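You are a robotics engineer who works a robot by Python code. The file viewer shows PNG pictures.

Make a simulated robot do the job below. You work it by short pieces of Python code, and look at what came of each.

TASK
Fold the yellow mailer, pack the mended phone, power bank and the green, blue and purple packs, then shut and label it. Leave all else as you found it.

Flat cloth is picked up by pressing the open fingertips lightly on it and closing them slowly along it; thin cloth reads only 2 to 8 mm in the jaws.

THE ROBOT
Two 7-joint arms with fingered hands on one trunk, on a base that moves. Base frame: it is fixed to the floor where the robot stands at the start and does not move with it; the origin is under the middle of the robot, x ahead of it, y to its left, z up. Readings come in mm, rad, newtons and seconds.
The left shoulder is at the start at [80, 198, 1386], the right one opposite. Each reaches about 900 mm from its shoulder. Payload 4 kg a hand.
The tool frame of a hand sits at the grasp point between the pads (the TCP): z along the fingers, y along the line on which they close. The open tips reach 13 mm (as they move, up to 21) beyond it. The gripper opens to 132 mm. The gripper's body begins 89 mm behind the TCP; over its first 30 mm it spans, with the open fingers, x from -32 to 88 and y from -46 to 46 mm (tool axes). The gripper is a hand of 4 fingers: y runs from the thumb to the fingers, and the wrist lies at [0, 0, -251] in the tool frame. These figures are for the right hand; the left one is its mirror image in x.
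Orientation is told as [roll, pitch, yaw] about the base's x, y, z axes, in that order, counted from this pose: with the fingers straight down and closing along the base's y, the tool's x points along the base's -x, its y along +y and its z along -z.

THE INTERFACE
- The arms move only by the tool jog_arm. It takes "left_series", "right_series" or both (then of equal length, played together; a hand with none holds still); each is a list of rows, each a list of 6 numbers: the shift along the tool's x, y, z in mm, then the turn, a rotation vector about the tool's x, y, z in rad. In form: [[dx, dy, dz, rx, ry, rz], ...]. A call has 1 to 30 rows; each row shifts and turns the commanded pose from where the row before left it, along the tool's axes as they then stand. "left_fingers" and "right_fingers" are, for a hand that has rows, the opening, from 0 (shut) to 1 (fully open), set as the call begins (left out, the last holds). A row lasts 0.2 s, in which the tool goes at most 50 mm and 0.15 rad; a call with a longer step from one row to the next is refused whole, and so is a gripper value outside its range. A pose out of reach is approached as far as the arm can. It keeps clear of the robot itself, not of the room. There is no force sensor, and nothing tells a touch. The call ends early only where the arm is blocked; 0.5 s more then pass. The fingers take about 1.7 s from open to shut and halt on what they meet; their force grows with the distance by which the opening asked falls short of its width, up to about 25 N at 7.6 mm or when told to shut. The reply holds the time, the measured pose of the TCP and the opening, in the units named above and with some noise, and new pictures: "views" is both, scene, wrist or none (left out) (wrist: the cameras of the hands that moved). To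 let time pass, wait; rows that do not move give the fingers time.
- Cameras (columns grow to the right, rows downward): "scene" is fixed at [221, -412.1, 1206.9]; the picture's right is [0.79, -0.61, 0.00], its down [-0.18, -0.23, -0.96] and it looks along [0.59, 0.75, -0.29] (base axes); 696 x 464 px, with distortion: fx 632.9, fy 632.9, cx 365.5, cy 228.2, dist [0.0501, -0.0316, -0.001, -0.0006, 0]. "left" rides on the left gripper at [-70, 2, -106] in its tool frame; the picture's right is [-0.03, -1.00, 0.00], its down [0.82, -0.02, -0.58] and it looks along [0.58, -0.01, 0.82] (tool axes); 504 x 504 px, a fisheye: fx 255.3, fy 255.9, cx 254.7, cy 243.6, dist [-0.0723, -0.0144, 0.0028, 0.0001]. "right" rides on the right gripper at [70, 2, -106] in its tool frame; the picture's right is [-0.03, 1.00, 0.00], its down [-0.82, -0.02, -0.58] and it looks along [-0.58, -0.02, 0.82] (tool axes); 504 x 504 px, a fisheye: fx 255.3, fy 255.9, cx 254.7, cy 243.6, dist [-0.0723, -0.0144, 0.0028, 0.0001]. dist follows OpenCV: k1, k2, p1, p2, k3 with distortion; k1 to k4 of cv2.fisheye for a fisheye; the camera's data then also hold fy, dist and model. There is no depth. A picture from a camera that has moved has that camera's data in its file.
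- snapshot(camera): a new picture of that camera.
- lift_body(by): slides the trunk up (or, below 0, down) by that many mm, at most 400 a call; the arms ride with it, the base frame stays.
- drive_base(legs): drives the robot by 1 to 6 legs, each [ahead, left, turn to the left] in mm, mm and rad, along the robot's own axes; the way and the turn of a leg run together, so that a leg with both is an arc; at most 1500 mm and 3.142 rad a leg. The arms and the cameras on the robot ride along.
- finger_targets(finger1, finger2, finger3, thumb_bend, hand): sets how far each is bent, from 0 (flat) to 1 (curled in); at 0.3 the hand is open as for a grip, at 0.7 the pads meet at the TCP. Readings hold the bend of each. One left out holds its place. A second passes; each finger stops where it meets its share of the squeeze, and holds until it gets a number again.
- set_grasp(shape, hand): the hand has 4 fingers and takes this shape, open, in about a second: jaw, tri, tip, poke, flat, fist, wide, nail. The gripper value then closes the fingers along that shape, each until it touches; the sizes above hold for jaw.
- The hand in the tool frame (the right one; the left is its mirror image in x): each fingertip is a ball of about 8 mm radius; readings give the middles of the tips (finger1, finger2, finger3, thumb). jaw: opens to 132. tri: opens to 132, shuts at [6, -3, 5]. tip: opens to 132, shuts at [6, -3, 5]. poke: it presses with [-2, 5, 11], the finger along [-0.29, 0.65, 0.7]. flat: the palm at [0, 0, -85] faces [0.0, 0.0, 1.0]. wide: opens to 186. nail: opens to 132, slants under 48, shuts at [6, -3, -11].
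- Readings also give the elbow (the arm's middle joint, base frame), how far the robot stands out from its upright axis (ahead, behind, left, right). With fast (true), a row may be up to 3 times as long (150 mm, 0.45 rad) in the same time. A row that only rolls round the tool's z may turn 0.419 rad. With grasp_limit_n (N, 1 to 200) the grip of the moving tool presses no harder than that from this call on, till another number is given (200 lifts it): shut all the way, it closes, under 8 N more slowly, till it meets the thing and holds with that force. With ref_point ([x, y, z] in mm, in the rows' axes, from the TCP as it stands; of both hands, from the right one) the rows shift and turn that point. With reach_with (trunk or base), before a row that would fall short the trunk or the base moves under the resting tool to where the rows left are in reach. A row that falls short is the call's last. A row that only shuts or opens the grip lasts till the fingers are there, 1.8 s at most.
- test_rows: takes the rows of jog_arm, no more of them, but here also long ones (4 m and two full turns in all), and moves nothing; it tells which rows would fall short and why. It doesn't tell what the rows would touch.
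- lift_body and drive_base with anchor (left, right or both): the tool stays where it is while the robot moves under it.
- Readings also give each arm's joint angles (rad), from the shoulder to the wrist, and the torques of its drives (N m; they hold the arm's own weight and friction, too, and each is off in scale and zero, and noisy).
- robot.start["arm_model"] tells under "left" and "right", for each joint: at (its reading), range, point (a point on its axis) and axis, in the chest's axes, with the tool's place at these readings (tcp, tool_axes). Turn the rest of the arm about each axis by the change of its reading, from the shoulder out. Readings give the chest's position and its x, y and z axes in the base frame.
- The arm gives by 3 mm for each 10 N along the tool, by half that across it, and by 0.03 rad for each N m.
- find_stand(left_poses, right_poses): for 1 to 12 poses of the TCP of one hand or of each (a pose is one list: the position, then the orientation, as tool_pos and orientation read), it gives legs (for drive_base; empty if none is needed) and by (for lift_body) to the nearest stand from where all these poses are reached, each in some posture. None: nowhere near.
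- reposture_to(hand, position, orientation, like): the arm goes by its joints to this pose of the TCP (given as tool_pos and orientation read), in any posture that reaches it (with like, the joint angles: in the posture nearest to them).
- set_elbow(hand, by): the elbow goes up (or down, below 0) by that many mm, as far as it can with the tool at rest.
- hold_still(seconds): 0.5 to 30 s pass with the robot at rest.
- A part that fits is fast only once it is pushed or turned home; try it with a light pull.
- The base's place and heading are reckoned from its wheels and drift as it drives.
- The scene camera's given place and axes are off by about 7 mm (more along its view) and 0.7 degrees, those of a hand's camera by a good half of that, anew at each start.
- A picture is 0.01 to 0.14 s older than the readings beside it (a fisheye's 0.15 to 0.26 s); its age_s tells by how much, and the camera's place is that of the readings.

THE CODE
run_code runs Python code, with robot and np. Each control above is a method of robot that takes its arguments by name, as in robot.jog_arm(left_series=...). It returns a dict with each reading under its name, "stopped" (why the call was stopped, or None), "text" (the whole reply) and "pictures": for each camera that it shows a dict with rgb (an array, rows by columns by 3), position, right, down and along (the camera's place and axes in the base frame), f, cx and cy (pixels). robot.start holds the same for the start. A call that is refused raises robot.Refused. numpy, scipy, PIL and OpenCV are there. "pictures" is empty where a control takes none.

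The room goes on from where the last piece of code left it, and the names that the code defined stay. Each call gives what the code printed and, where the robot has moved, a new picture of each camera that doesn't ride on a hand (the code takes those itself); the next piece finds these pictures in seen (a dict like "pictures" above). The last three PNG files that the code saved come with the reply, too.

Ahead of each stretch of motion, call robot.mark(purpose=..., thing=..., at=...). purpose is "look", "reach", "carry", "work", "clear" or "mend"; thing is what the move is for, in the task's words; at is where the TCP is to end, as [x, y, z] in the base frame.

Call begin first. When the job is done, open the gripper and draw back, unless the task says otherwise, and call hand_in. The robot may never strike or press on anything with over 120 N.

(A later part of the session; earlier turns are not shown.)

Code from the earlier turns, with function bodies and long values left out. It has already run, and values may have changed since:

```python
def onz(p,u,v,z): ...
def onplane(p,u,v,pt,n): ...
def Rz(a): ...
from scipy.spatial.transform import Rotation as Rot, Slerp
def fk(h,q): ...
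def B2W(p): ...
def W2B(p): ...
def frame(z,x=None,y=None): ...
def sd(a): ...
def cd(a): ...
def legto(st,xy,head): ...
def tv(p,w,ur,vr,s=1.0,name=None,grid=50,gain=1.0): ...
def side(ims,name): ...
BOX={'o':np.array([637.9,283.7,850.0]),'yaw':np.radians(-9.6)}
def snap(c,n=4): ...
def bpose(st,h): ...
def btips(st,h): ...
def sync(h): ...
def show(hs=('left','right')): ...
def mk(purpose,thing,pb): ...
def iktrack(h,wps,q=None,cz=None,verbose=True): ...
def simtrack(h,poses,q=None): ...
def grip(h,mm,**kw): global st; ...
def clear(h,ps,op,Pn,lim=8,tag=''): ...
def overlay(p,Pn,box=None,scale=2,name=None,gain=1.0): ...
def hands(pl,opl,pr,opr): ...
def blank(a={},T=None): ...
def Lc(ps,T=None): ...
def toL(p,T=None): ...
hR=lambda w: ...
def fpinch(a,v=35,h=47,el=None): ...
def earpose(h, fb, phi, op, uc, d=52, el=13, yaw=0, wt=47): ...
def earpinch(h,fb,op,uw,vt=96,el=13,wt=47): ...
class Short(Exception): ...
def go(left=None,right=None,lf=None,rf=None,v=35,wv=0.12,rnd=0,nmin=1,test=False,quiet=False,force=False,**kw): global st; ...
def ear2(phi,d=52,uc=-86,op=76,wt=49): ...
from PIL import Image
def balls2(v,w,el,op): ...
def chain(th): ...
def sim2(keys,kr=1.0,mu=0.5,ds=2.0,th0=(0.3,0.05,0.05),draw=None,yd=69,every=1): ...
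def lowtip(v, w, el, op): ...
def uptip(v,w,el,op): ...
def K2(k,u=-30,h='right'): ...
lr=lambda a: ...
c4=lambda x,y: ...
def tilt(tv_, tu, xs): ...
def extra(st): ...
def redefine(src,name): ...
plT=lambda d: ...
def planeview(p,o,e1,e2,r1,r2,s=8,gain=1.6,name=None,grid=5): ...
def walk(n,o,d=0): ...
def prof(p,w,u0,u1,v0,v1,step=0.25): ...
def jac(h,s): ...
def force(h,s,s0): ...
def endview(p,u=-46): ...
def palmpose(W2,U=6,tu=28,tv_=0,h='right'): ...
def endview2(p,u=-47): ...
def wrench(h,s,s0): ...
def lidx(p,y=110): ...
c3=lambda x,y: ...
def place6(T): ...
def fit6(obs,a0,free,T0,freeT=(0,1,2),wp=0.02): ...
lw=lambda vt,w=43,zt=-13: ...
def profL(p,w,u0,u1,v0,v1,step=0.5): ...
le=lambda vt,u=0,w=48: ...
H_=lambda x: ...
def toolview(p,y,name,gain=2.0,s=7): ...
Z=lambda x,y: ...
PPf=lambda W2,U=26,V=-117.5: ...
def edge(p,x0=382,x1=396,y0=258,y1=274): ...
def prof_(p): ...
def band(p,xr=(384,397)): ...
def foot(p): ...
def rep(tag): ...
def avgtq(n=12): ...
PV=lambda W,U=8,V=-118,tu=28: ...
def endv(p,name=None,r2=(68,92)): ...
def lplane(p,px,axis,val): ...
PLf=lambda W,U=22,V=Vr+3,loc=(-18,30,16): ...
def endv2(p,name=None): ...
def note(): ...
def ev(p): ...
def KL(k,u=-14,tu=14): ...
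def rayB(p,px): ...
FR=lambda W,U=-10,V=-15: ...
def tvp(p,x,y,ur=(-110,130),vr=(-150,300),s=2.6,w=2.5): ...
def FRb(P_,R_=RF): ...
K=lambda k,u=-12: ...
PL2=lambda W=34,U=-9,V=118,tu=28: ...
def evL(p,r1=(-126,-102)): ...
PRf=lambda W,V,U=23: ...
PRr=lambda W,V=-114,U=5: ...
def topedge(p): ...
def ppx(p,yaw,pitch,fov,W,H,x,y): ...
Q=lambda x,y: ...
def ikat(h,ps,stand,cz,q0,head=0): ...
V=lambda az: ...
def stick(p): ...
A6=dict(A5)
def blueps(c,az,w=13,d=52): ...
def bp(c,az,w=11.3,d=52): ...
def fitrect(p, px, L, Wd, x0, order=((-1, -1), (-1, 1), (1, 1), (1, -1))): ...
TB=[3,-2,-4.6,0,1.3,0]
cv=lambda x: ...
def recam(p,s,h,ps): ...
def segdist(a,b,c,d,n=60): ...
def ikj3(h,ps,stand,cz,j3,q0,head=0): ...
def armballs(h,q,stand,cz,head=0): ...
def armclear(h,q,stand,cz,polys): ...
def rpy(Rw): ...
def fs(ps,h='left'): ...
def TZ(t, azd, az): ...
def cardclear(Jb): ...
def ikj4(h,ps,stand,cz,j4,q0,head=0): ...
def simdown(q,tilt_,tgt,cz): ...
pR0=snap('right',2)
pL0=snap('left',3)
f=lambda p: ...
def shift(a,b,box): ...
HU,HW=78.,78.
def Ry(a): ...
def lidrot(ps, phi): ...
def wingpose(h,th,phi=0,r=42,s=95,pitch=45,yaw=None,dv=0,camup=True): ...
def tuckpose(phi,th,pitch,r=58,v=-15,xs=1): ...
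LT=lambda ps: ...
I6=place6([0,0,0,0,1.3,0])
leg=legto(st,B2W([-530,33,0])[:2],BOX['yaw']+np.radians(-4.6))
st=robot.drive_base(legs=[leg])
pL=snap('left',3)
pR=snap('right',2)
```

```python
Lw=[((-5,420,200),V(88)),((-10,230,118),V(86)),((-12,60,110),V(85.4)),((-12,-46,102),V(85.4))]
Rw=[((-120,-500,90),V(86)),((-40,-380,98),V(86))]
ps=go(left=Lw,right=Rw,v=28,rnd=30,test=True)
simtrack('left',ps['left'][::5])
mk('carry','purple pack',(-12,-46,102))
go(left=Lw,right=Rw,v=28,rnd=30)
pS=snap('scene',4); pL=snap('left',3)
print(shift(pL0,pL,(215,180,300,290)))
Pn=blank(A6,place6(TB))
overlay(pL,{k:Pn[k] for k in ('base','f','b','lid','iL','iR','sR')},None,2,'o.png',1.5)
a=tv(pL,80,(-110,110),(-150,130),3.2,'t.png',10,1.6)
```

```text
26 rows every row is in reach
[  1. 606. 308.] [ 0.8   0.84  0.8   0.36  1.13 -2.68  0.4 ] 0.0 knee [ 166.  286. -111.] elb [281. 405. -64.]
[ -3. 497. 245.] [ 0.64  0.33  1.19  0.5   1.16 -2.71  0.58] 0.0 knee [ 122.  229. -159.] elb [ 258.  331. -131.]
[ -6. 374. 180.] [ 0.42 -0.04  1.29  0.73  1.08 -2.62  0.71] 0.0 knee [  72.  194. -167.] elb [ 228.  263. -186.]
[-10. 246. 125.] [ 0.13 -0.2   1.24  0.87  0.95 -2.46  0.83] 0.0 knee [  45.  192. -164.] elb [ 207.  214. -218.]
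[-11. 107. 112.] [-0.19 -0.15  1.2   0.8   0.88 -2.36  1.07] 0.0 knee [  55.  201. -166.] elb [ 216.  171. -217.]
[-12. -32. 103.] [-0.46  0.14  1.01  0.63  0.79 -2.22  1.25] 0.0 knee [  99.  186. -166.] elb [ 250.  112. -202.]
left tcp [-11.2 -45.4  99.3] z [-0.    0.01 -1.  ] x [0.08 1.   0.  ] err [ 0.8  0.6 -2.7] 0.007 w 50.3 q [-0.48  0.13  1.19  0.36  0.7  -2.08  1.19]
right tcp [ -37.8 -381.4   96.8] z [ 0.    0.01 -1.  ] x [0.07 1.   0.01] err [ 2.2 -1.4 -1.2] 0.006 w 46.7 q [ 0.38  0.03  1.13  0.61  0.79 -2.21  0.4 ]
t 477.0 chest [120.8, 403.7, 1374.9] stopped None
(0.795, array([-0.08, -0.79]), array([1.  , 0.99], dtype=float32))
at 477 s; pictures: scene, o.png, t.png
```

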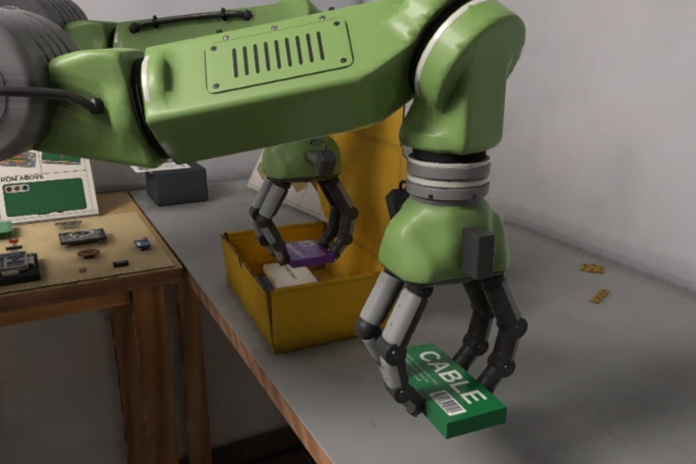

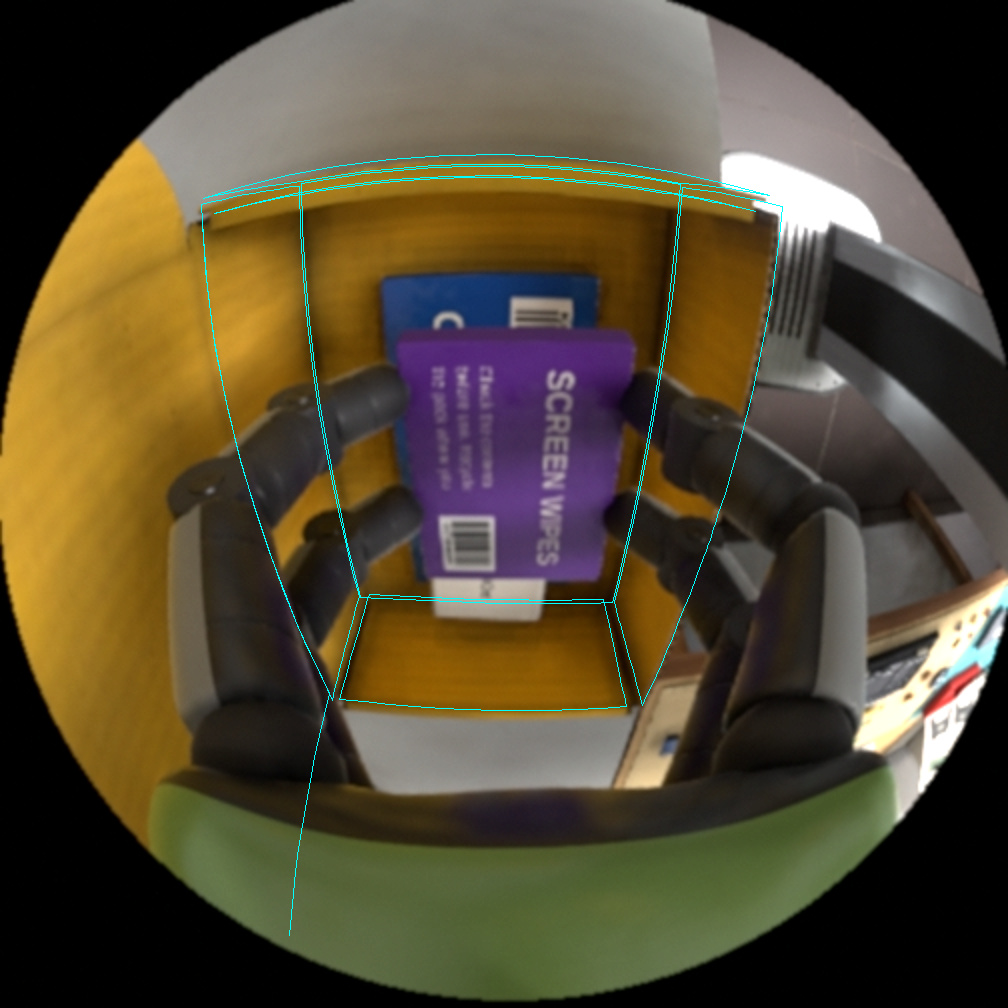

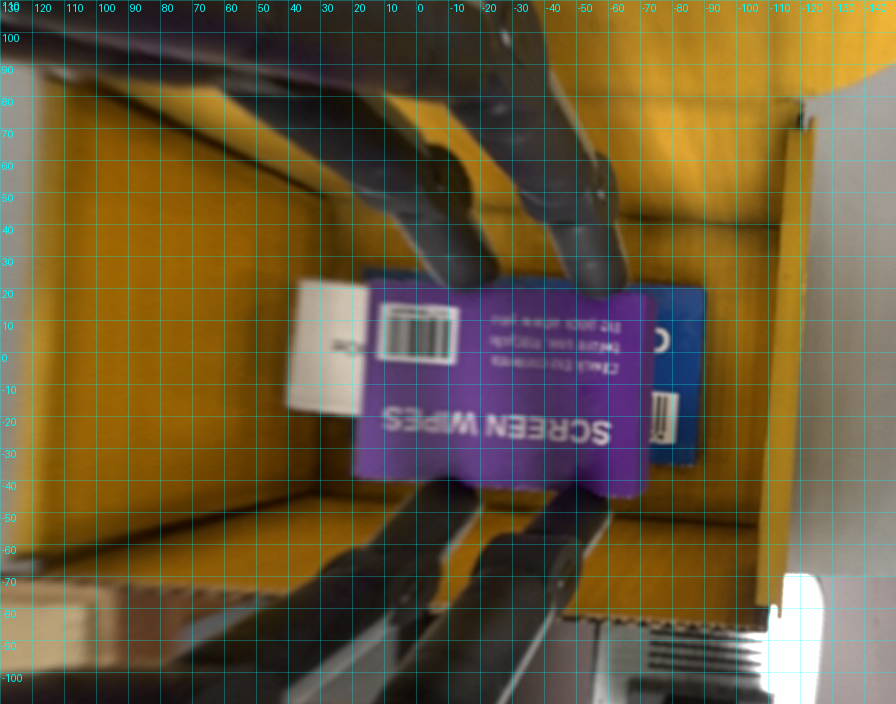

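```python
TB=[5,2.5,-3.8,0,1.3,0]; Pn=blank(A6,place6(TB)); PB={k:Pn[k] for k in ('f','b','lid','tuck','wL','wR','iL','iR')}
mk('carry','purple pack',(1,-52,31))
go(left=[((0,-52,80),V(86)),((1,-52,42),V(86))],v=20,quiet=True)
s0=st
go(left=[((1,-52,31.5),V(86))],v=6)
print(force('left',st,s0))
mk('clear','purple pack',(1,-52,31))
grip('left',66,grasp_limit_n=200)
pL=snap('left',3)
a=tv(pL,27,(-110,110),(-150,130),3.2,'t.png',10,1.8)
```

```text
left tcp [  1.2 -52.6  32.7] z [ 0.    0.01 -1.  ] x [0.07 1.   0.01] err [ 0.2 -0.6  1.2] 0.008 w 50.1 q [-0.48  0.27  0.92  0.35  0.58 -1.85  1.08]
t 479.2 chest [120.1, 404.4, 1375.4] stopped None
(array([ 0.3, -0.7, -5.3]), 5.3)
left width 66.5 None
at 481 s; pictures: scene, t.png
```

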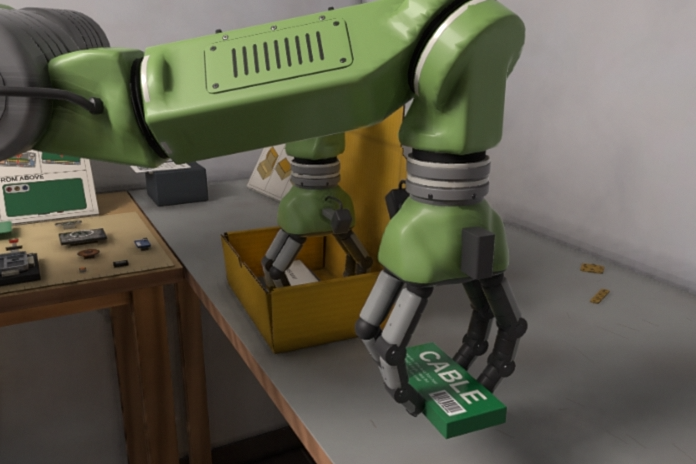

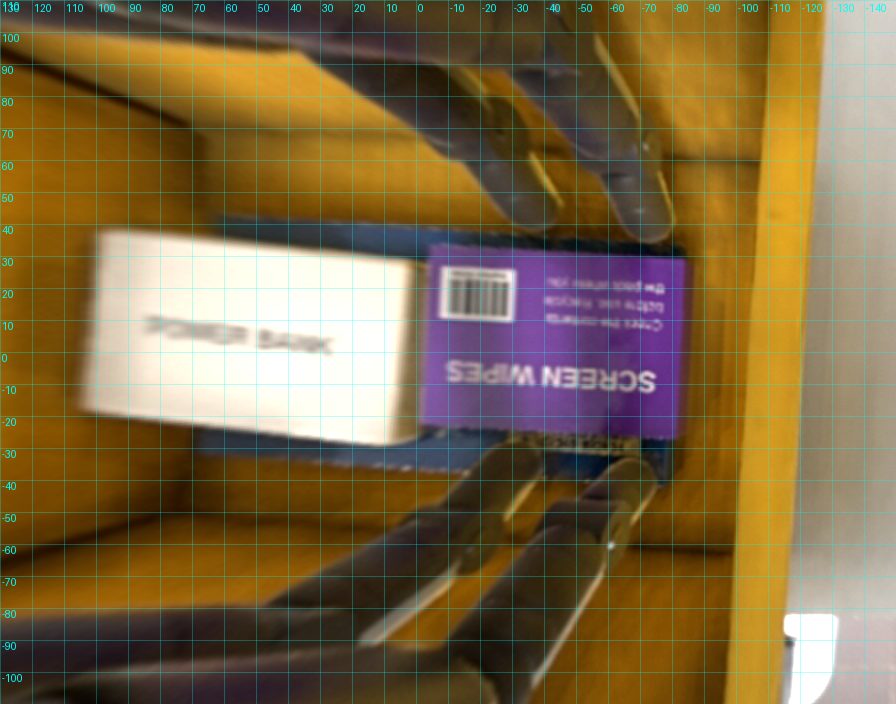

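```python
Lwait=LT(((78,250,250),wingpose('left',0)[1]))
Lw=[((1,-52,108),V(86)),((-5,130,135),tilt(0,0,1) if False else Rot.from_euler('x',-10,degrees=True).as_matrix()@V(86)),((20,260,210),Rot.from_euler('x',-32,degrees=True).as_matrix()@V(86)),Lwait]
print(Lwait[0].round(),Lwait[1].round(2),Lw[2][1].round(2))
Rw=[((-25,-280,108),V(86)),((-18,-130,110),V(86)),((5,20,102),V(86))]
ps=go(left=Lw,right=Rw,v=32,rnd=20,test=True)
for a,b in list(zip(ps['left'],ps['right']))[::2]:
    clear('left',cv(a),66,PB,lim=12); clear('right',cv(b),47,PB,lim=12); print('   ',hands(cv(a),66,cv(b),47))
simtrack('left',ps['left'][::3])
```

```text
[ 99. 247. 250.] [[ 0.05  1.   -0.05]
 [ 0.71 -0.07 -0.71]
 [-0.71  0.   -0.71]] [[ 0.07  1.    0.  ]
 [ 0.85 -0.06 -0.53]
 [-0.53  0.04 -0.85]]
17 rows every row is in reach
 left [  1. -52.  32.] 
 right [ -40. -380.   98.] 
    hands R:cam L:cam 166
 left [  1. -52.  77.] 
 right [ -34. -343.  102.] 
    hands R:cam L:cam 119
 left [ -0. -15. 113.] 
 right [ -27. -293.  107.] 
    hands R:cam L:cam 107
 left [ -2.  45. 122.] 
 right [ -23. -243.  108.] 
    hands R:cam L:cam 125
 left [ -4. 106. 131.] 
 right [ -21. -192.  109.] 
    hands R:cam L:cam 143
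 left [  1. 162. 153.] 
 right [ -18. -142.  110.] 
    hands R:cam L:cam 170
 left [ 11. 214. 184.] 
 right [-12. -92. 108.] 
    hands R:cam L:tip-y-x 197
 left [ 32. 257. 216.] 
 right [ -5. -42. 105.] 
    hands R:cam L:tip-y-x 188
 left [ 86. 249. 243.] 
 right [  3.   8. 103.] 
    hands R:cam L:tip-y-x 139
[  1. -52.  32.] [-0.48  0.25  0.92  0.35  0.59 -1.85  1.08] 0.0 knee [ 116.  177. -162.] elb [ 266.  100. -194.]
[  1. -45. 106.] [-0.46  0.18  1.17  0.33  0.7  -2.07  1.17] 0.0 knee [ 106.  183. -165.] elb [ 260.  106. -167.]
[ -2.  45. 122.] [-0.26 -0.11  1.4   0.48  0.84 -2.16  1.04] 0.0 knee [  60.  201. -166.] elb [ 226.  158. -179.]
[ -3. 135. 139.] [-0.   -0.26  1.52  0.55  1.01 -2.25  0.87] 0.0 knee [  36.  197. -162.] elb [ 206.  196. -179.]
[ 11. 214. 184.] [ 0.29 -0.12  1.56  0.38  1.35 -2.41  0.75] 0.0 knee [  59.  191. -166.] elb [ 223.  240. -153.]
[ 59. 254. 230.] [ 0.44  0.37  1.26  0.09  1.65 -2.51  0.74] 0.0 knee [ 133.  223. -156.] elb [ 283.  293. -110.]
at 481 s; pictures: scene
```

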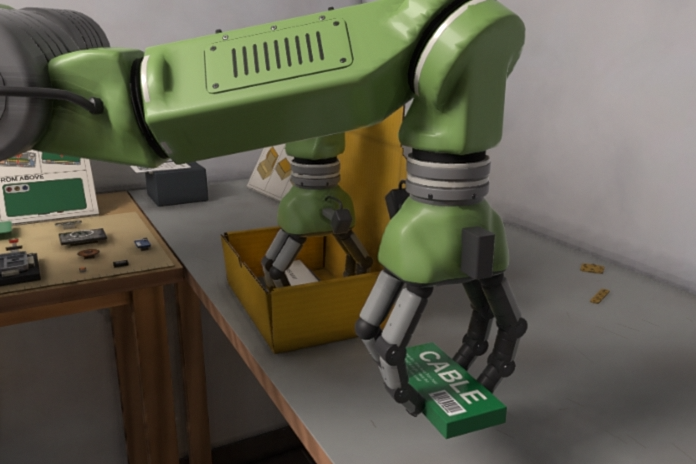

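```python
mk('carry','green pack',(5,20,102))
go(left=Lw,right=Rw,v=30,rnd=20)
pS=snap('scene',6); pL=snap('left',4); pR=snap('right',3)
print(shift(pR0,pR,(205,150,295,290)))
ks=('base','f','b','lid','tuck','wL','wR','iL','iR')
a=overlay(pL,{k:Pn[k] for k in ks},None,1.38,None,1.3); b=overlay(pR,{k:Pn[k] for k in ks},None,1.38,None,1.3); side([a,b],'h.png')
pL_w=pL
```

```text
left tcp [ 99.5 248.2 246.9] z [-0.05 -0.7  -0.71] x [ 0.05  0.71 -0.7 ] err [ 0.1  1.4 -3.1] 0.006 w 66.0 q [ 0.43  0.7   0.92  0.02  1.71 -2.46  0.7 ]
right tcp [  7.9  19.6 100.8] z [-0.  0. -1.] x [0.07 1.   0.  ] err [ 2.9 -0.4 -1.2] 0.004 w 46.4 q [-0.46  0.19  1.13  0.37  0.71 -2.08  1.15]
t 485.6 chest [122.3, 406.9, 1375.9] stopped None
(0.804, array([ 0.31, -0.12]), array([1., 1.], dtype=float32))
at 486 s; pictures: scene, h.png
```

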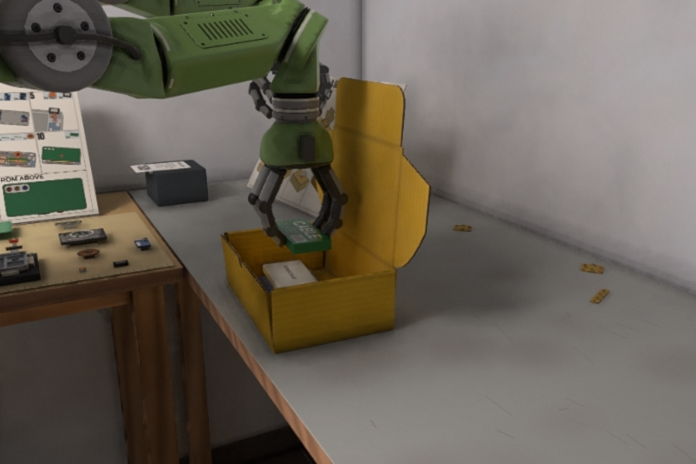

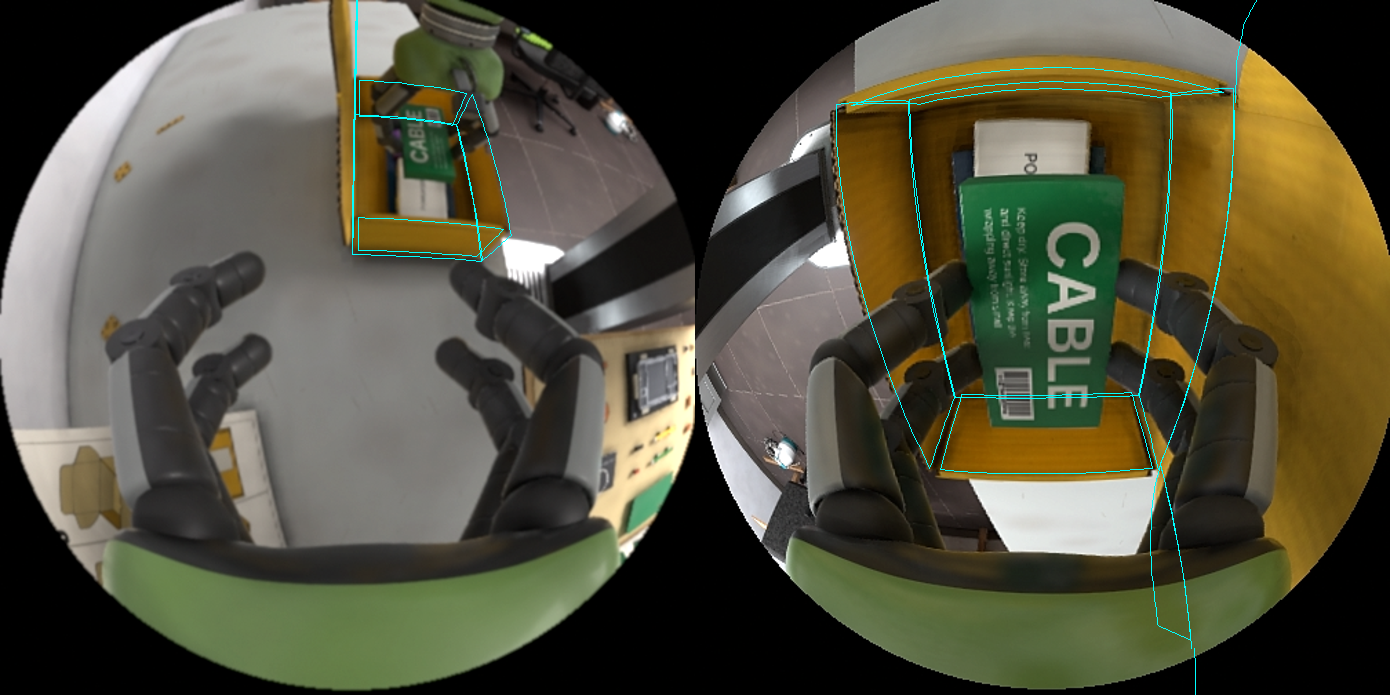

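```python
mk('carry','green pack',(7,20,44))
go(right=[((5,21,54),V(86))],v=20,quiet=True)
s0=st
go(right=[((5,21,43),V(86))],v=6)
print(force('right',st,s0))
mk('clear','green pack',(7,20,44))
grip('right',64,grasp_limit_n=200)
pR=snap('right',3); pS=snap('scene',8); pL=snap('left',4)
a=tv(pR,43,(-110,110),(-130,150),3.2,'t.png',10,1.5)
im=Image.fromarray(np.clip(pS['rgb']*1.3,0,255).astype(np.uint8)).crop((290,60,450,360)).resize((640,1200),Image.BICUBIC); im.save('s.png')
Image.fromarray(np.clip(pL['rgb']*1.4,0,255).astype(np.uint8)).crop((220,0,400,210)).resize((900,1050),Image.BICUBIC).save('h.png')
```

```text
right tcp [ 8.5 20.2 45.7] z [-0.  0. -1.] x [0.07 1.   0.  ] err [ 3.5 -0.8  2.7] 0.005 w 46.4 q [-0.46  0.22  0.96  0.38  0.62 -1.91  1.06]
t 487.5 chest [120.4, 407.1, 1376.1] stopped None
(array([ 2.3,  0.3, -4.9]), 5.4)
right width 63.9 None
at 490 s; pictures: scene, t.png, s.png, h.png
```

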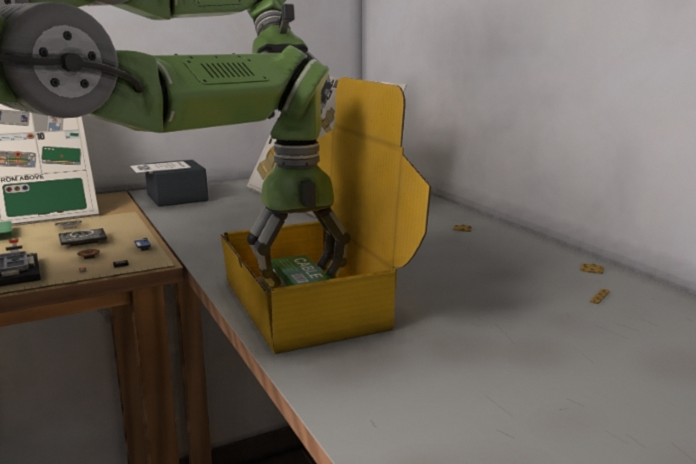

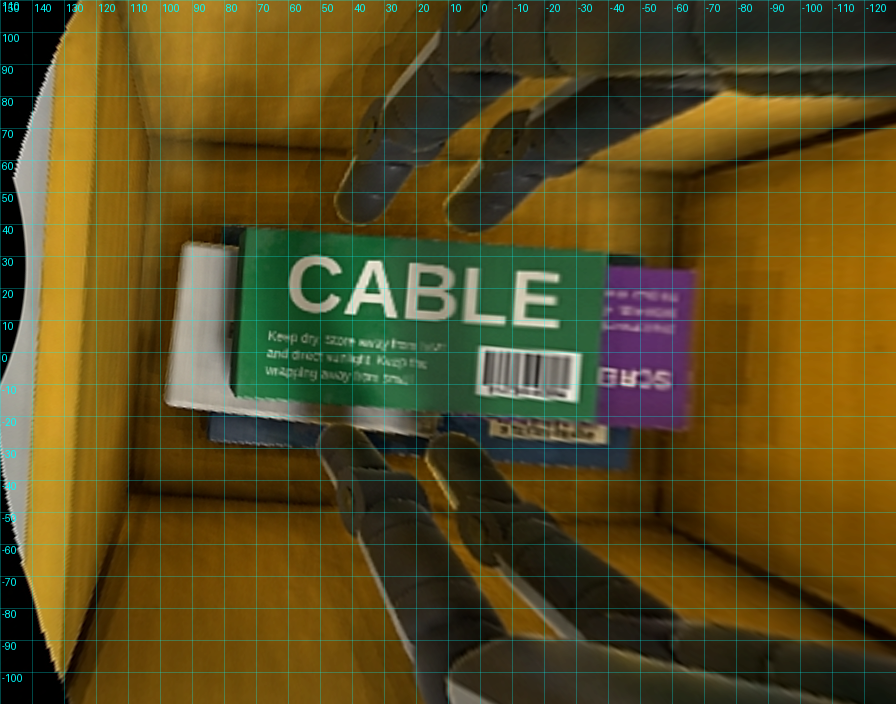

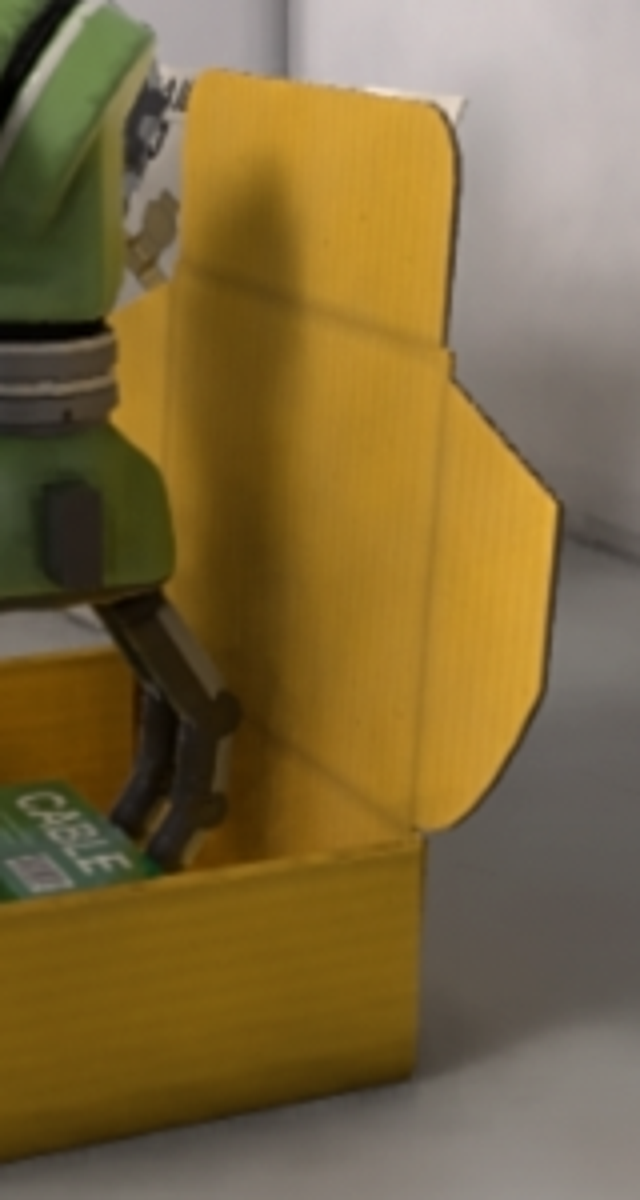

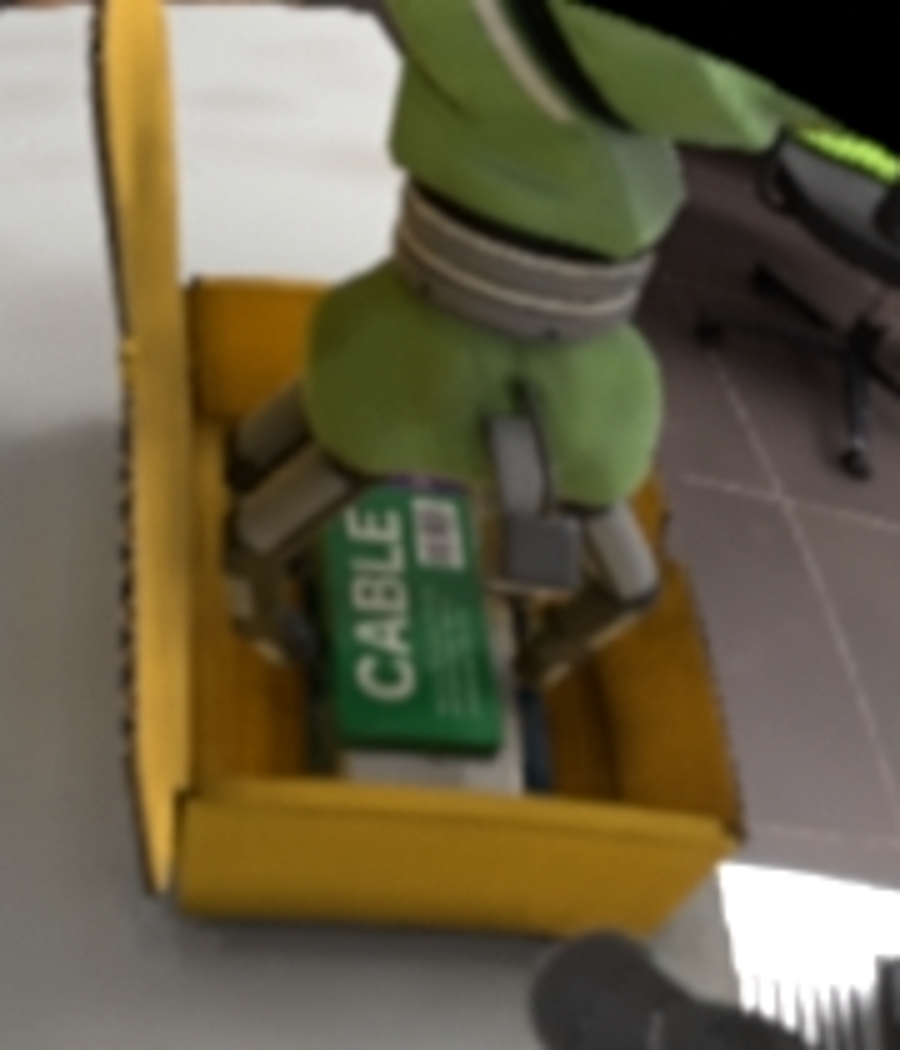

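```python
pS_lid=pS
S4=lambda x,y:((x+.5)/4-.5+290,(y+.5)/4-.5+60)
# scene-frame box pose from the two bottom corners of the right wall
c1=W2B(onz(pS,275.3,351.6,850)); c2=W2B(onz(pS,*S4(412,1077),850)); print('right wall foot',c1.round(1),c2.round(1),np.linalg.norm(c2-c1).round(1),np.degrees(np.arctan2(*(c2-c1)[[1,0]])).round(1))
for T in ([3,-2,-4.6],[5,-2,-3.8]):
    Rz_=Rz(np.radians(T[2])); o=np.array([T[0],T[1],0.])
    print(T)
    for lean in (0,2):
        n=Rz_@np.array([cd(lean),0,-sd(lean)]); pt=o+Rz_@np.array([79,0,79])
        out=[]
        for nm,xy in [('tuckTL',(215,70)),('tuckTR',(425,99)),('tuckR',(457,170)),('creaseL',(185,265)),('creaseR',(445,350)),('lidTR',(454,351)),('root',(454,378)),('wTop',(560,503)),('wLow',(545,690)),('lobe',(490,790)),('lobeB',(445,829)),('hingeR',(415,828)),('wcrease',(440,400)),('wcreaseL',(172,300)),('hingeL',(255,732))]:
            X=W2B(onplane(pS,*S4(*xy),B2W(pt),Rz(BOX['yaw'])@n)); l=Rz_.T@(X-o); out.append(f'{nm}({l[1]:.0f},{l[2]:.0f})')
        print(' lean',lean,' '.join(out))
a=planeview(pL,(0,0,0),(1,0,0),(0,0,1),(40,140),(60,300),s=4,gain=1.3,grid=20) if False else None
Pn=blank(dict(A6,b=88.5),place6(TB))
overlay(pL,{k:Pn[k] for k in ('b','lid','tuck','wL','wR','sL','iL')},(220,0,400,210),5,'h.png',1.4)
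```

```text
right wall foot [ -78.1 -113.1    0. ] [  73.7 -126.3    0. ] 152.4 -5.0
[3, -2, -4.6]
 lean 0 tuckTL(40,300) tuckTR(-119,302) tuckR(-140,285) creaseL(71,232) creaseR(-134,234) lidTR(-140,235) root(-140,227) wTop(-203,205) wLow(-198,152) lobe(-168,113) lobeB(-140,92) hingeR(-120,85) wcrease(-132,219) wcreaseL(84,217) hingeL(8,77)
 lean 2 tuckTL(60,299) tuckTR(-103,301) tuckR(-126,283) creaseL(85,230) creaseR(-124,232) lidTR(-130,233) root(-130,225) wTop(-196,203) wLow(-194,150) lobe(-166,112) lobeB(-140,91) hingeR(-120,85) wcrease(-122,217) wcreaseL(97,215) hingeL(7,77)
[5, -2, -3.8]
 lean 0 tuckTL(43,300) tuckTR(-113,302) tuckR(-133,284) creaseL(72,231) creaseR(-128,233) lidTR(-134,233) root(-134,226) wTop(-196,202) wLow(-191,149) lobe(-162,110) lobeB(-134,88) hingeR(-114,82) wcrease(-126,218) wcreaseL(85,217) hingeL(11,75)
 lean 2 tuckTL(61,299) tuckTR(-98,300) tuckR(-120,282) creaseL(85,229) creaseR(-118,231) lidTR(-124,231) root(-125,224) wTop(-189,200) wLow(-187,147) lobe(-160,109) lobeB(-134,88) hingeR(-114,82) wcrease(-117,216) wcreaseL(97,215) hingeL(10,75)
at 490 s; pictures: h.png
```

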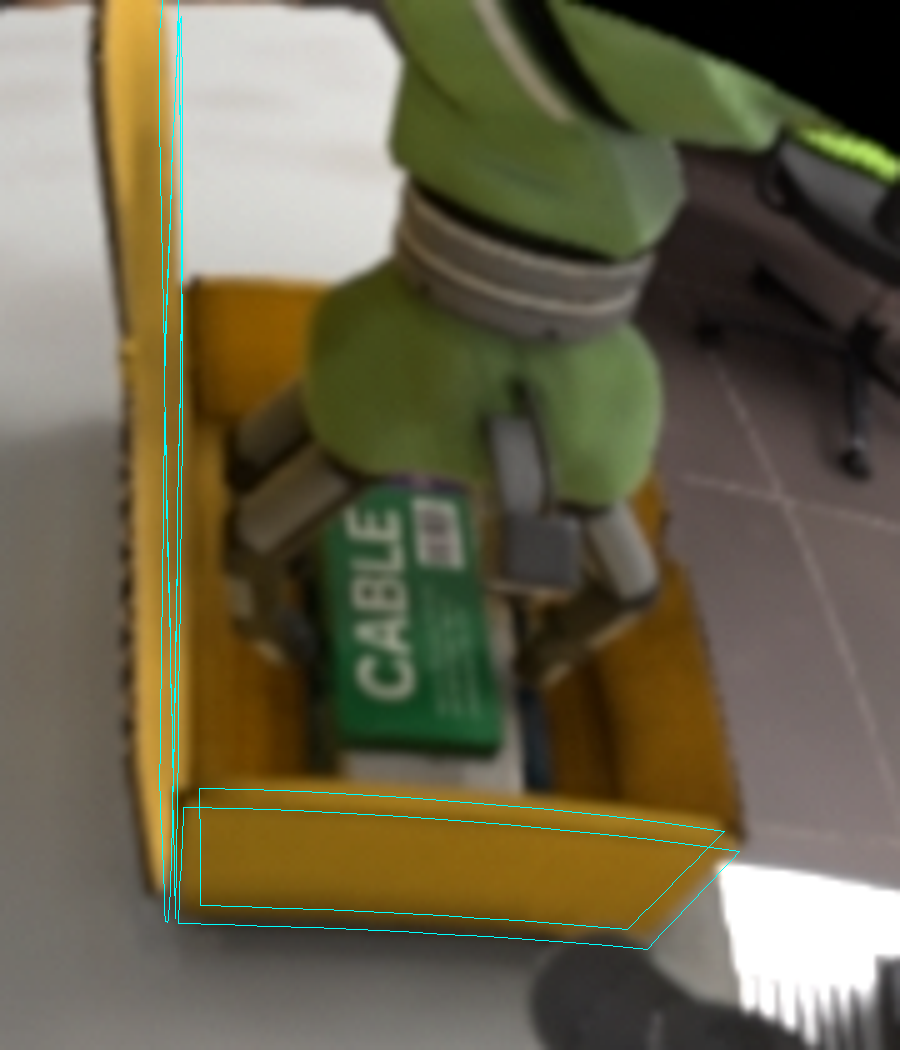

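```python
HU,HW,LL=79.,79.,150.
def tuckpose(phi,th,pitch,r=54,v=0,xs=1):
    c=np.array([HU-LL*sd(phi),v,HW+LL*cd(phi)]); P=c+r*np.array([-sd(phi+th),0,cd(phi+th)]); z=np.array([sd(pitch),0,-cd(pitch)])
    return (P-5*z,frame(z,x=(0,xs,0)))
def lidpolys(phi=-4,tk=0,wl=0,wr=0,T=None):
    T=TB if T is None else T; out={}
    def L2(s,v,d=0.):   # s along lid, d out of the inner face
        return np.array([HU-s*sd(phi)-d*cd(phi),v,HW+s*cd(phi)-d*sd(phi)])
    out['lid']=[L2(0,-111),L2(0,111),L2(LL,111),L2(LL,-111)]
    out['tuck']=[L2(LL+r*cd(tk),v,r*sd(tk)) for r,v in [(0,-106),(0,106),(57,105),(69,92),(69,-92),(57,-105)]]
    for n,sg,a in (('wL',1,wl),('wR',-1,wr)):
        out[n]=[L2(s,sg*(111+r*cd(a)),r*sd(a)) for s,r in [(1,0),(5,21),(17,42),(38,59),(64,70),(119,70),(143,0)]]
    Rz_=Rz(np.radians(T[2])); return {k:np.array(v)@Rz_.T+[T[0],T[1],0] for k,v in out.items()}
Pn=blank(A6,place6(TB)); WALLS={k:Pn[k] for k in ('f','b','iL','iR','sL','sR')}
P0={**WALLS,**lidpolys()}
overlay(pL,lidpolys(),(220,0,400,210),4,'h.png',1.4)
t0=tuckpose(-4,0,20)
Rw=[LT(((2,18,110),V(90))),LT(((5,8,250),t0[1])),LT(((28,2,328),t0[1])),LT((t0[0]+[-6,0,42],t0[1]))]
ps=go(right=Rw,v=36,rnd=20,test=True)
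for b in ps['right'][1:]: clear('right',cv(b),50,P0,lim=15)
simtrack('right',ps['right'][::3])
TP=[(-4,0,20),(0,22,35),(-6,50,52),(-13,80,72),(-17,105,88),(-18,130,100),(-16,148,105)]
q=iktrack('right',Rw,verbose=False)
for a in TP:
    ps_=LT(tuckpose(*a)); q=iktrack('right',[ps_],q); P_={**WALLS,**lidpolys(a[0],a[1])}; P_.pop('tuck'); clear('right',ps_,2,P_,lim=20); print(hands(CMDL if False else bpose(st,'left'),66,ps_,2))
```

```text
11 rows every row is in reach
 right [ 6. 21. 60.] 
 right [ 7. 20. 94.] 
 right [  8.  19. 128.] 
 right [  9.  17. 162.] 
 right [ 10.  14. 196.] 
 right [ 10.  12. 230.] 
 right [ 15.   9. 264.] 
 right [ 24.   6. 297.] 
 right [ 40.   2. 325.] 
 right [ 73.  -1. 329.] 
 right [ 90.  -3. 329.] 
[ 5. 21. 43.] [-0.47  0.21  0.97  0.39  0.61 -1.91  1.07] 0.0 knee [ 110. -183. -164.] elb [ 261. -107. -195.]
[  8.  19. 128.] [-0.47  0.13  1.22  0.39  0.71 -2.12  1.18] 0.0 knee [  99. -188. -166.] elb [ 252. -110. -166.]
[ 10.  12. 230.] [-0.52 -0.1   1.51  0.63  0.63 -2.2   1.23] 0.0 knee [  64. -207. -167.] elb [ 213. -122. -159.]
[ 40.   2. 325.] [-0.48  0.14  1.56  0.48  0.72 -2.36  1.28] 0.0 knee [ 100. -188. -166.] elb [ 243. -112. -109.]
right [ 96.  -4. 287.] [-0.43  0.34  1.26  0.48  0.62 -2.18  1.13] 0.0 0.0 elbow [-257.  -94.  408.] wrist [ 11.   2. 523.]
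 right [ 96.  -4. 287.] 
hands R:cam L:cam 177
right [ 61.  -1. 283.] [-0.52 -0.1   1.35  0.94  0.39 -2.01  1.07] 0.0 0.0 elbow [-327. -105.  341.] wrist [-83.   8. 489.]
 right [ 61.  -1. 283.] 
hands R:cam L:tip-y-x 183
right [ 58.  -1. 270.] [-0.59 -0.34  1.23  1.25  0.02 -1.6   0.96] 0.0 0.0 elbow [-381. -122.  291.] wrist [-140.   12.  425.]
 right [ 58.  -1. 270.] 
hands R:cam L:tip-y-x 173
right [ 63.  -1. 248.] [-0.65 -0.44  0.99  1.39 -0.49 -1.07  1.05] 0.0 0.0 elbow [-427. -145.  250.] wrist [-175.   15.  326.]
 right [ 63.  -1. 248.] 
hands R:cam L:tip-y-x 163
right [ 69.  -2. 225.] [-0.66 -0.35  0.68  1.39 -1.11 -0.77  1.47] 0.0 0.0 elbow [-440. -152.  222.] wrist [-182.   15.  233.]
 right [ 69.  -2. 225.] 
hands R:cam L:tip-y-x 161
right [ 75.  -2. 201.] [-0.64 -0.17  0.4   1.3  -1.72 -0.76  2.07] 0.0 0.0 elbow [-429. -146.  206.] wrist [-172.   14.  157.]
 right [ 75.  -2. 201.] 
hands R:cam L:tip-y-x 170
right [ 80.  -2. 186.] [-0.62 -0.07  0.29  1.2  -1.95 -0.85  2.36] 0.0 0.0 elbow [-416. -139.  202.] wrist [-162.   14.  121.]
 right [ 80.  -2. 186.] lid:tip-y+x:15
hands R:cam L:tip-y-x 177
at 490 s; pictures: scene, h.png
```

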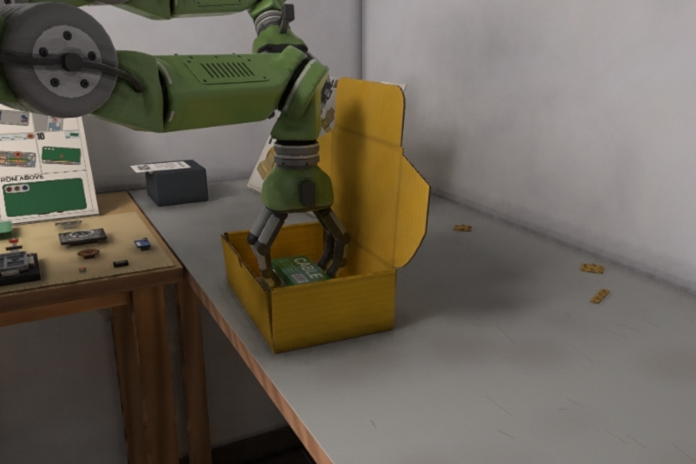

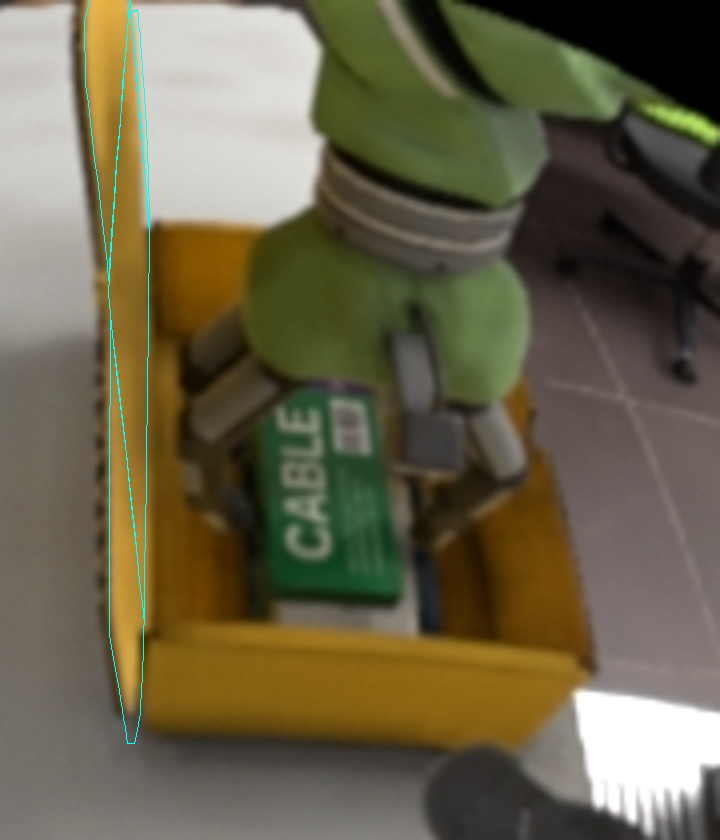

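```python
mk('reach','yellow mailer: tuck flap',Rw[-1][0])
go(right=Rw,v=36,rnd=20,rf=56)
pS=snap('scene',4); pR=snap('right',3)
a=overlay(pR,{**lidpolys(),'b':Pn['b']},None,1.6,'h.png',1.2)
overlay(pS,lidpolys(T=[3,-2,-4.6]),(260,0,460,200),4,'s.png',1.2)
print(btips(st,'right').round(1))
```

```text
right tcp [ 95.3  -4.3 328.3] z [ 0.34 -0.02 -0.94] x [0.07 1.   0.  ] err [ 5.  -1.1 -0.9] 0.007 w 56.2 q [-0.42  0.41  1.27  0.47  0.71 -2.31  1.2 ]
t 493.0 chest [122.5, 407.2, 1377.6] stopped None
[[131.1  10.7 335.5]
 [129.8 -25.6 336.2]
 [ 62.5 -19.6 311.3]
 [ 64.8  15.9 311.4]]
at 493 s; pictures: scene, h.png, s.png
```

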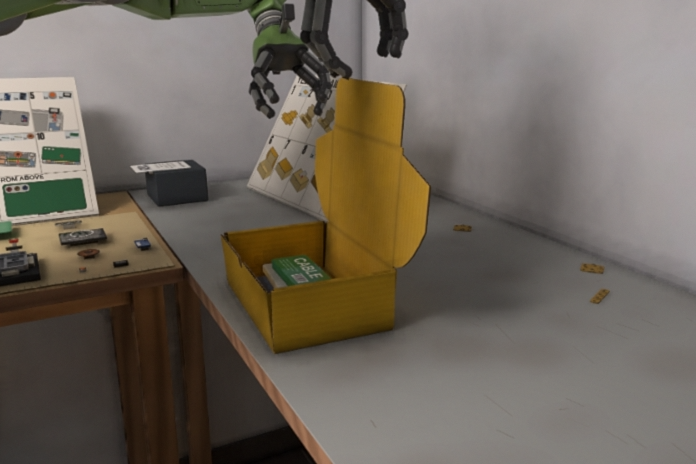

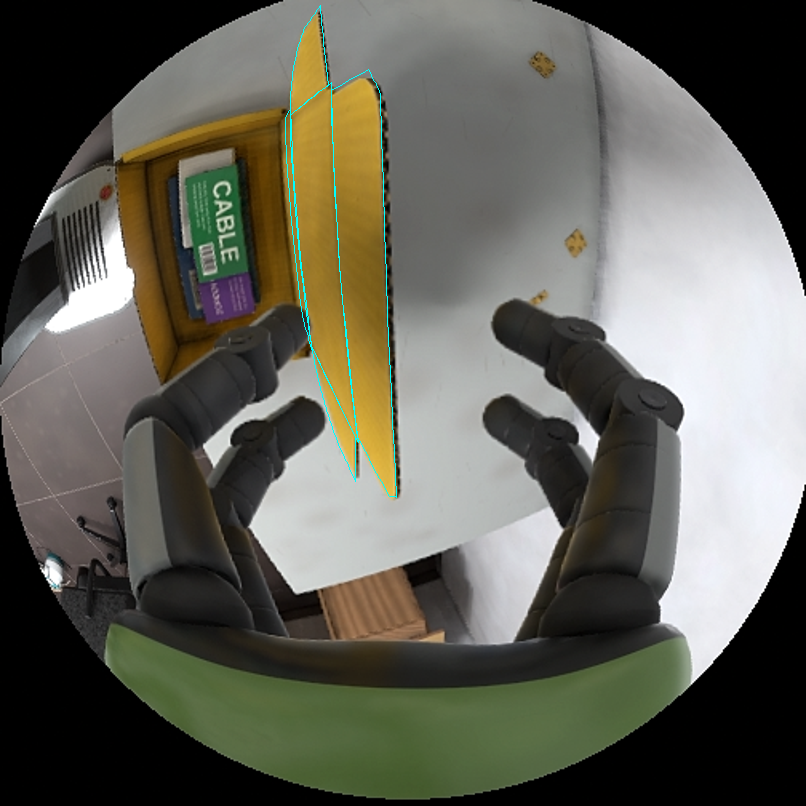

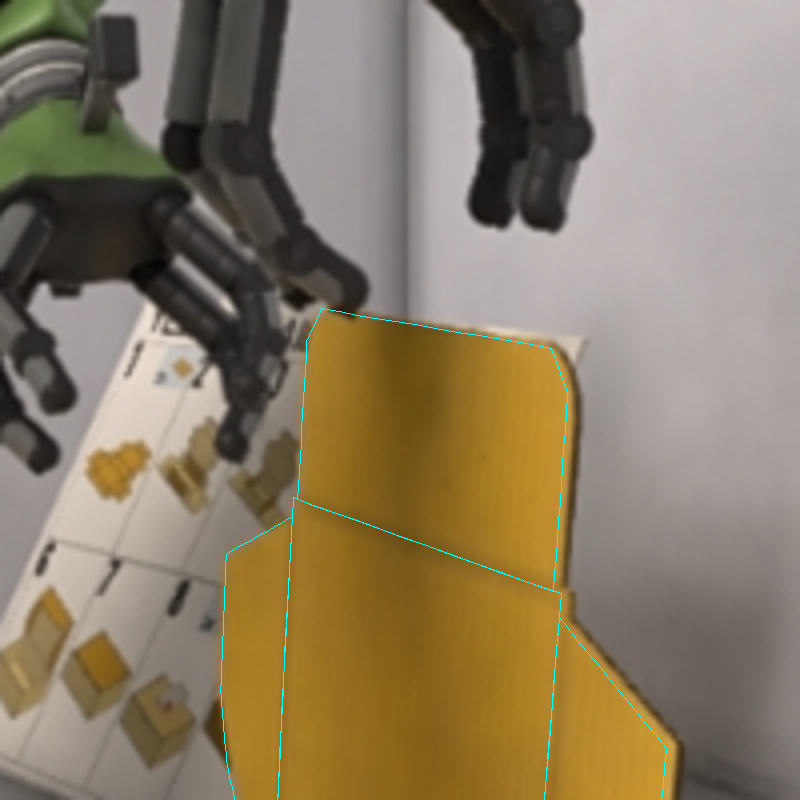

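```python
sync('right'); sync('left')
HU=80.
mk('reach','yellow mailer: tuck flap',LT(tuckpose(-4,0,20))[0])
go(right=[LT(tuckpose(-4,0,20))],v=15,rf=30,quiet=True)
s0=st
grip('right',0)
print(btips(st,'right').round(1))
pR=snap('right',2); pS=snap('scene',3)
side([Image.fromarray(pR['rgb']).resize((700,700)),Image.fromarray(pS['rgb']).crop((260,0,460,200)).resize((700,700),Image.BICUBIC)],'h.png')
show(['right'])
```

```text
right width 0.2 None
[[105.   12.8 286.7]
 [102.1 -21.4 287.1]
 [ 88.9 -22.  282.8]
 [ 92.3  13.8 283.9]]
right tcp [ 95.   -4.2 288.8] z [ 0.34 -0.03 -0.94] x [ 0.07  1.   -0.  ] err [-2.3 -0.6  1.6] 0.007 w 0.2 q [-0.43  0.34  1.23  0.52  0.65 -2.22  1.15]
t 497.0 chest [122.4, 407.1, 1377.6] stopped None
at 497 s; pictures: scene, h.png
```

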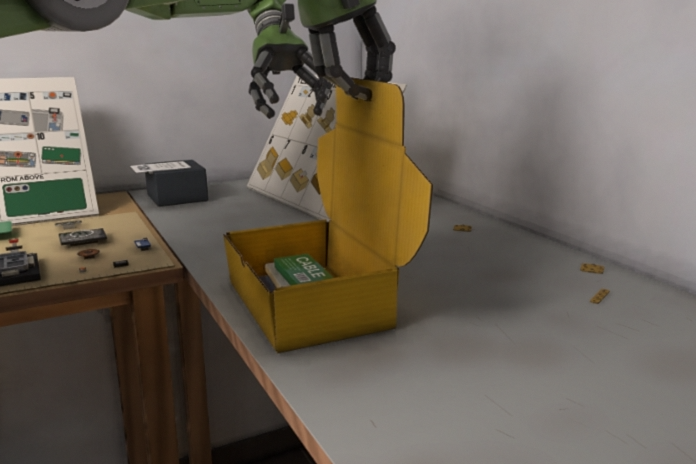

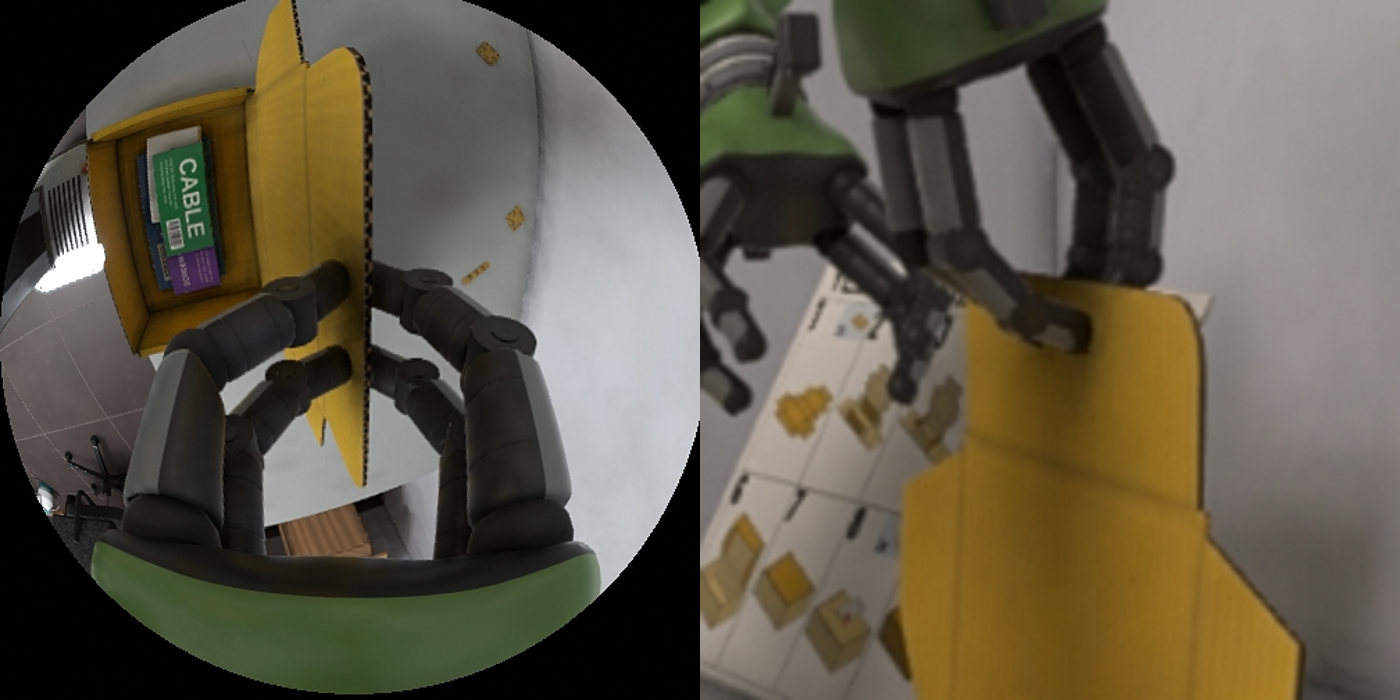

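```python
TB=[7.5,2.5,-3.8,0,1.3,0]
def tpath(keys,n=4):
    out=[]
    for a,b in zip(keys[:-1],keys[1:]):
        for t in np.linspace(0,1,n+1)[1:]: out.append(LT(tuckpose(*(np.array(a)*(1-t)+np.array(b)*t),r=56)))
    return out
s0=st
mk('work','yellow mailer: tuck flap',LT(tuckpose(-6,55,54))[0])
go(right=tpath([(-4,0,20),(1,22,36),(-6,55,54)]),v=14,wv=0.1,tol=45)
print(force('right',st,s0),btips(st,'right').round(1).mean(0))
pR=snap('right',2); pS=snap('scene',3)
side([overlay(pR,lidpolys(-6,55),None,1.39),Image.fromarray(pS['rgb']).crop((200,0,560,360)).resize((700,700),Image.BICUBIC)],'h.png')
```

```text
right tcp [ 53.9  -0.  274. ] z [ 0.81 -0.05 -0.58] x [0.07 1.   0.  ] err [-2.9  0.8  6.1] 0.005 w 1.0 q [-0.6  -0.35  1.19  1.32 -0.01 -1.58  0.96]
t 498.9 chest [120.3, 407.9, 1376.6] stopped None
(array([-21.5,  -8. ,  -7.4]), 24.1) [ 58.25  -0.15 272.93]
at 499 s; pictures: scene, h.png
```

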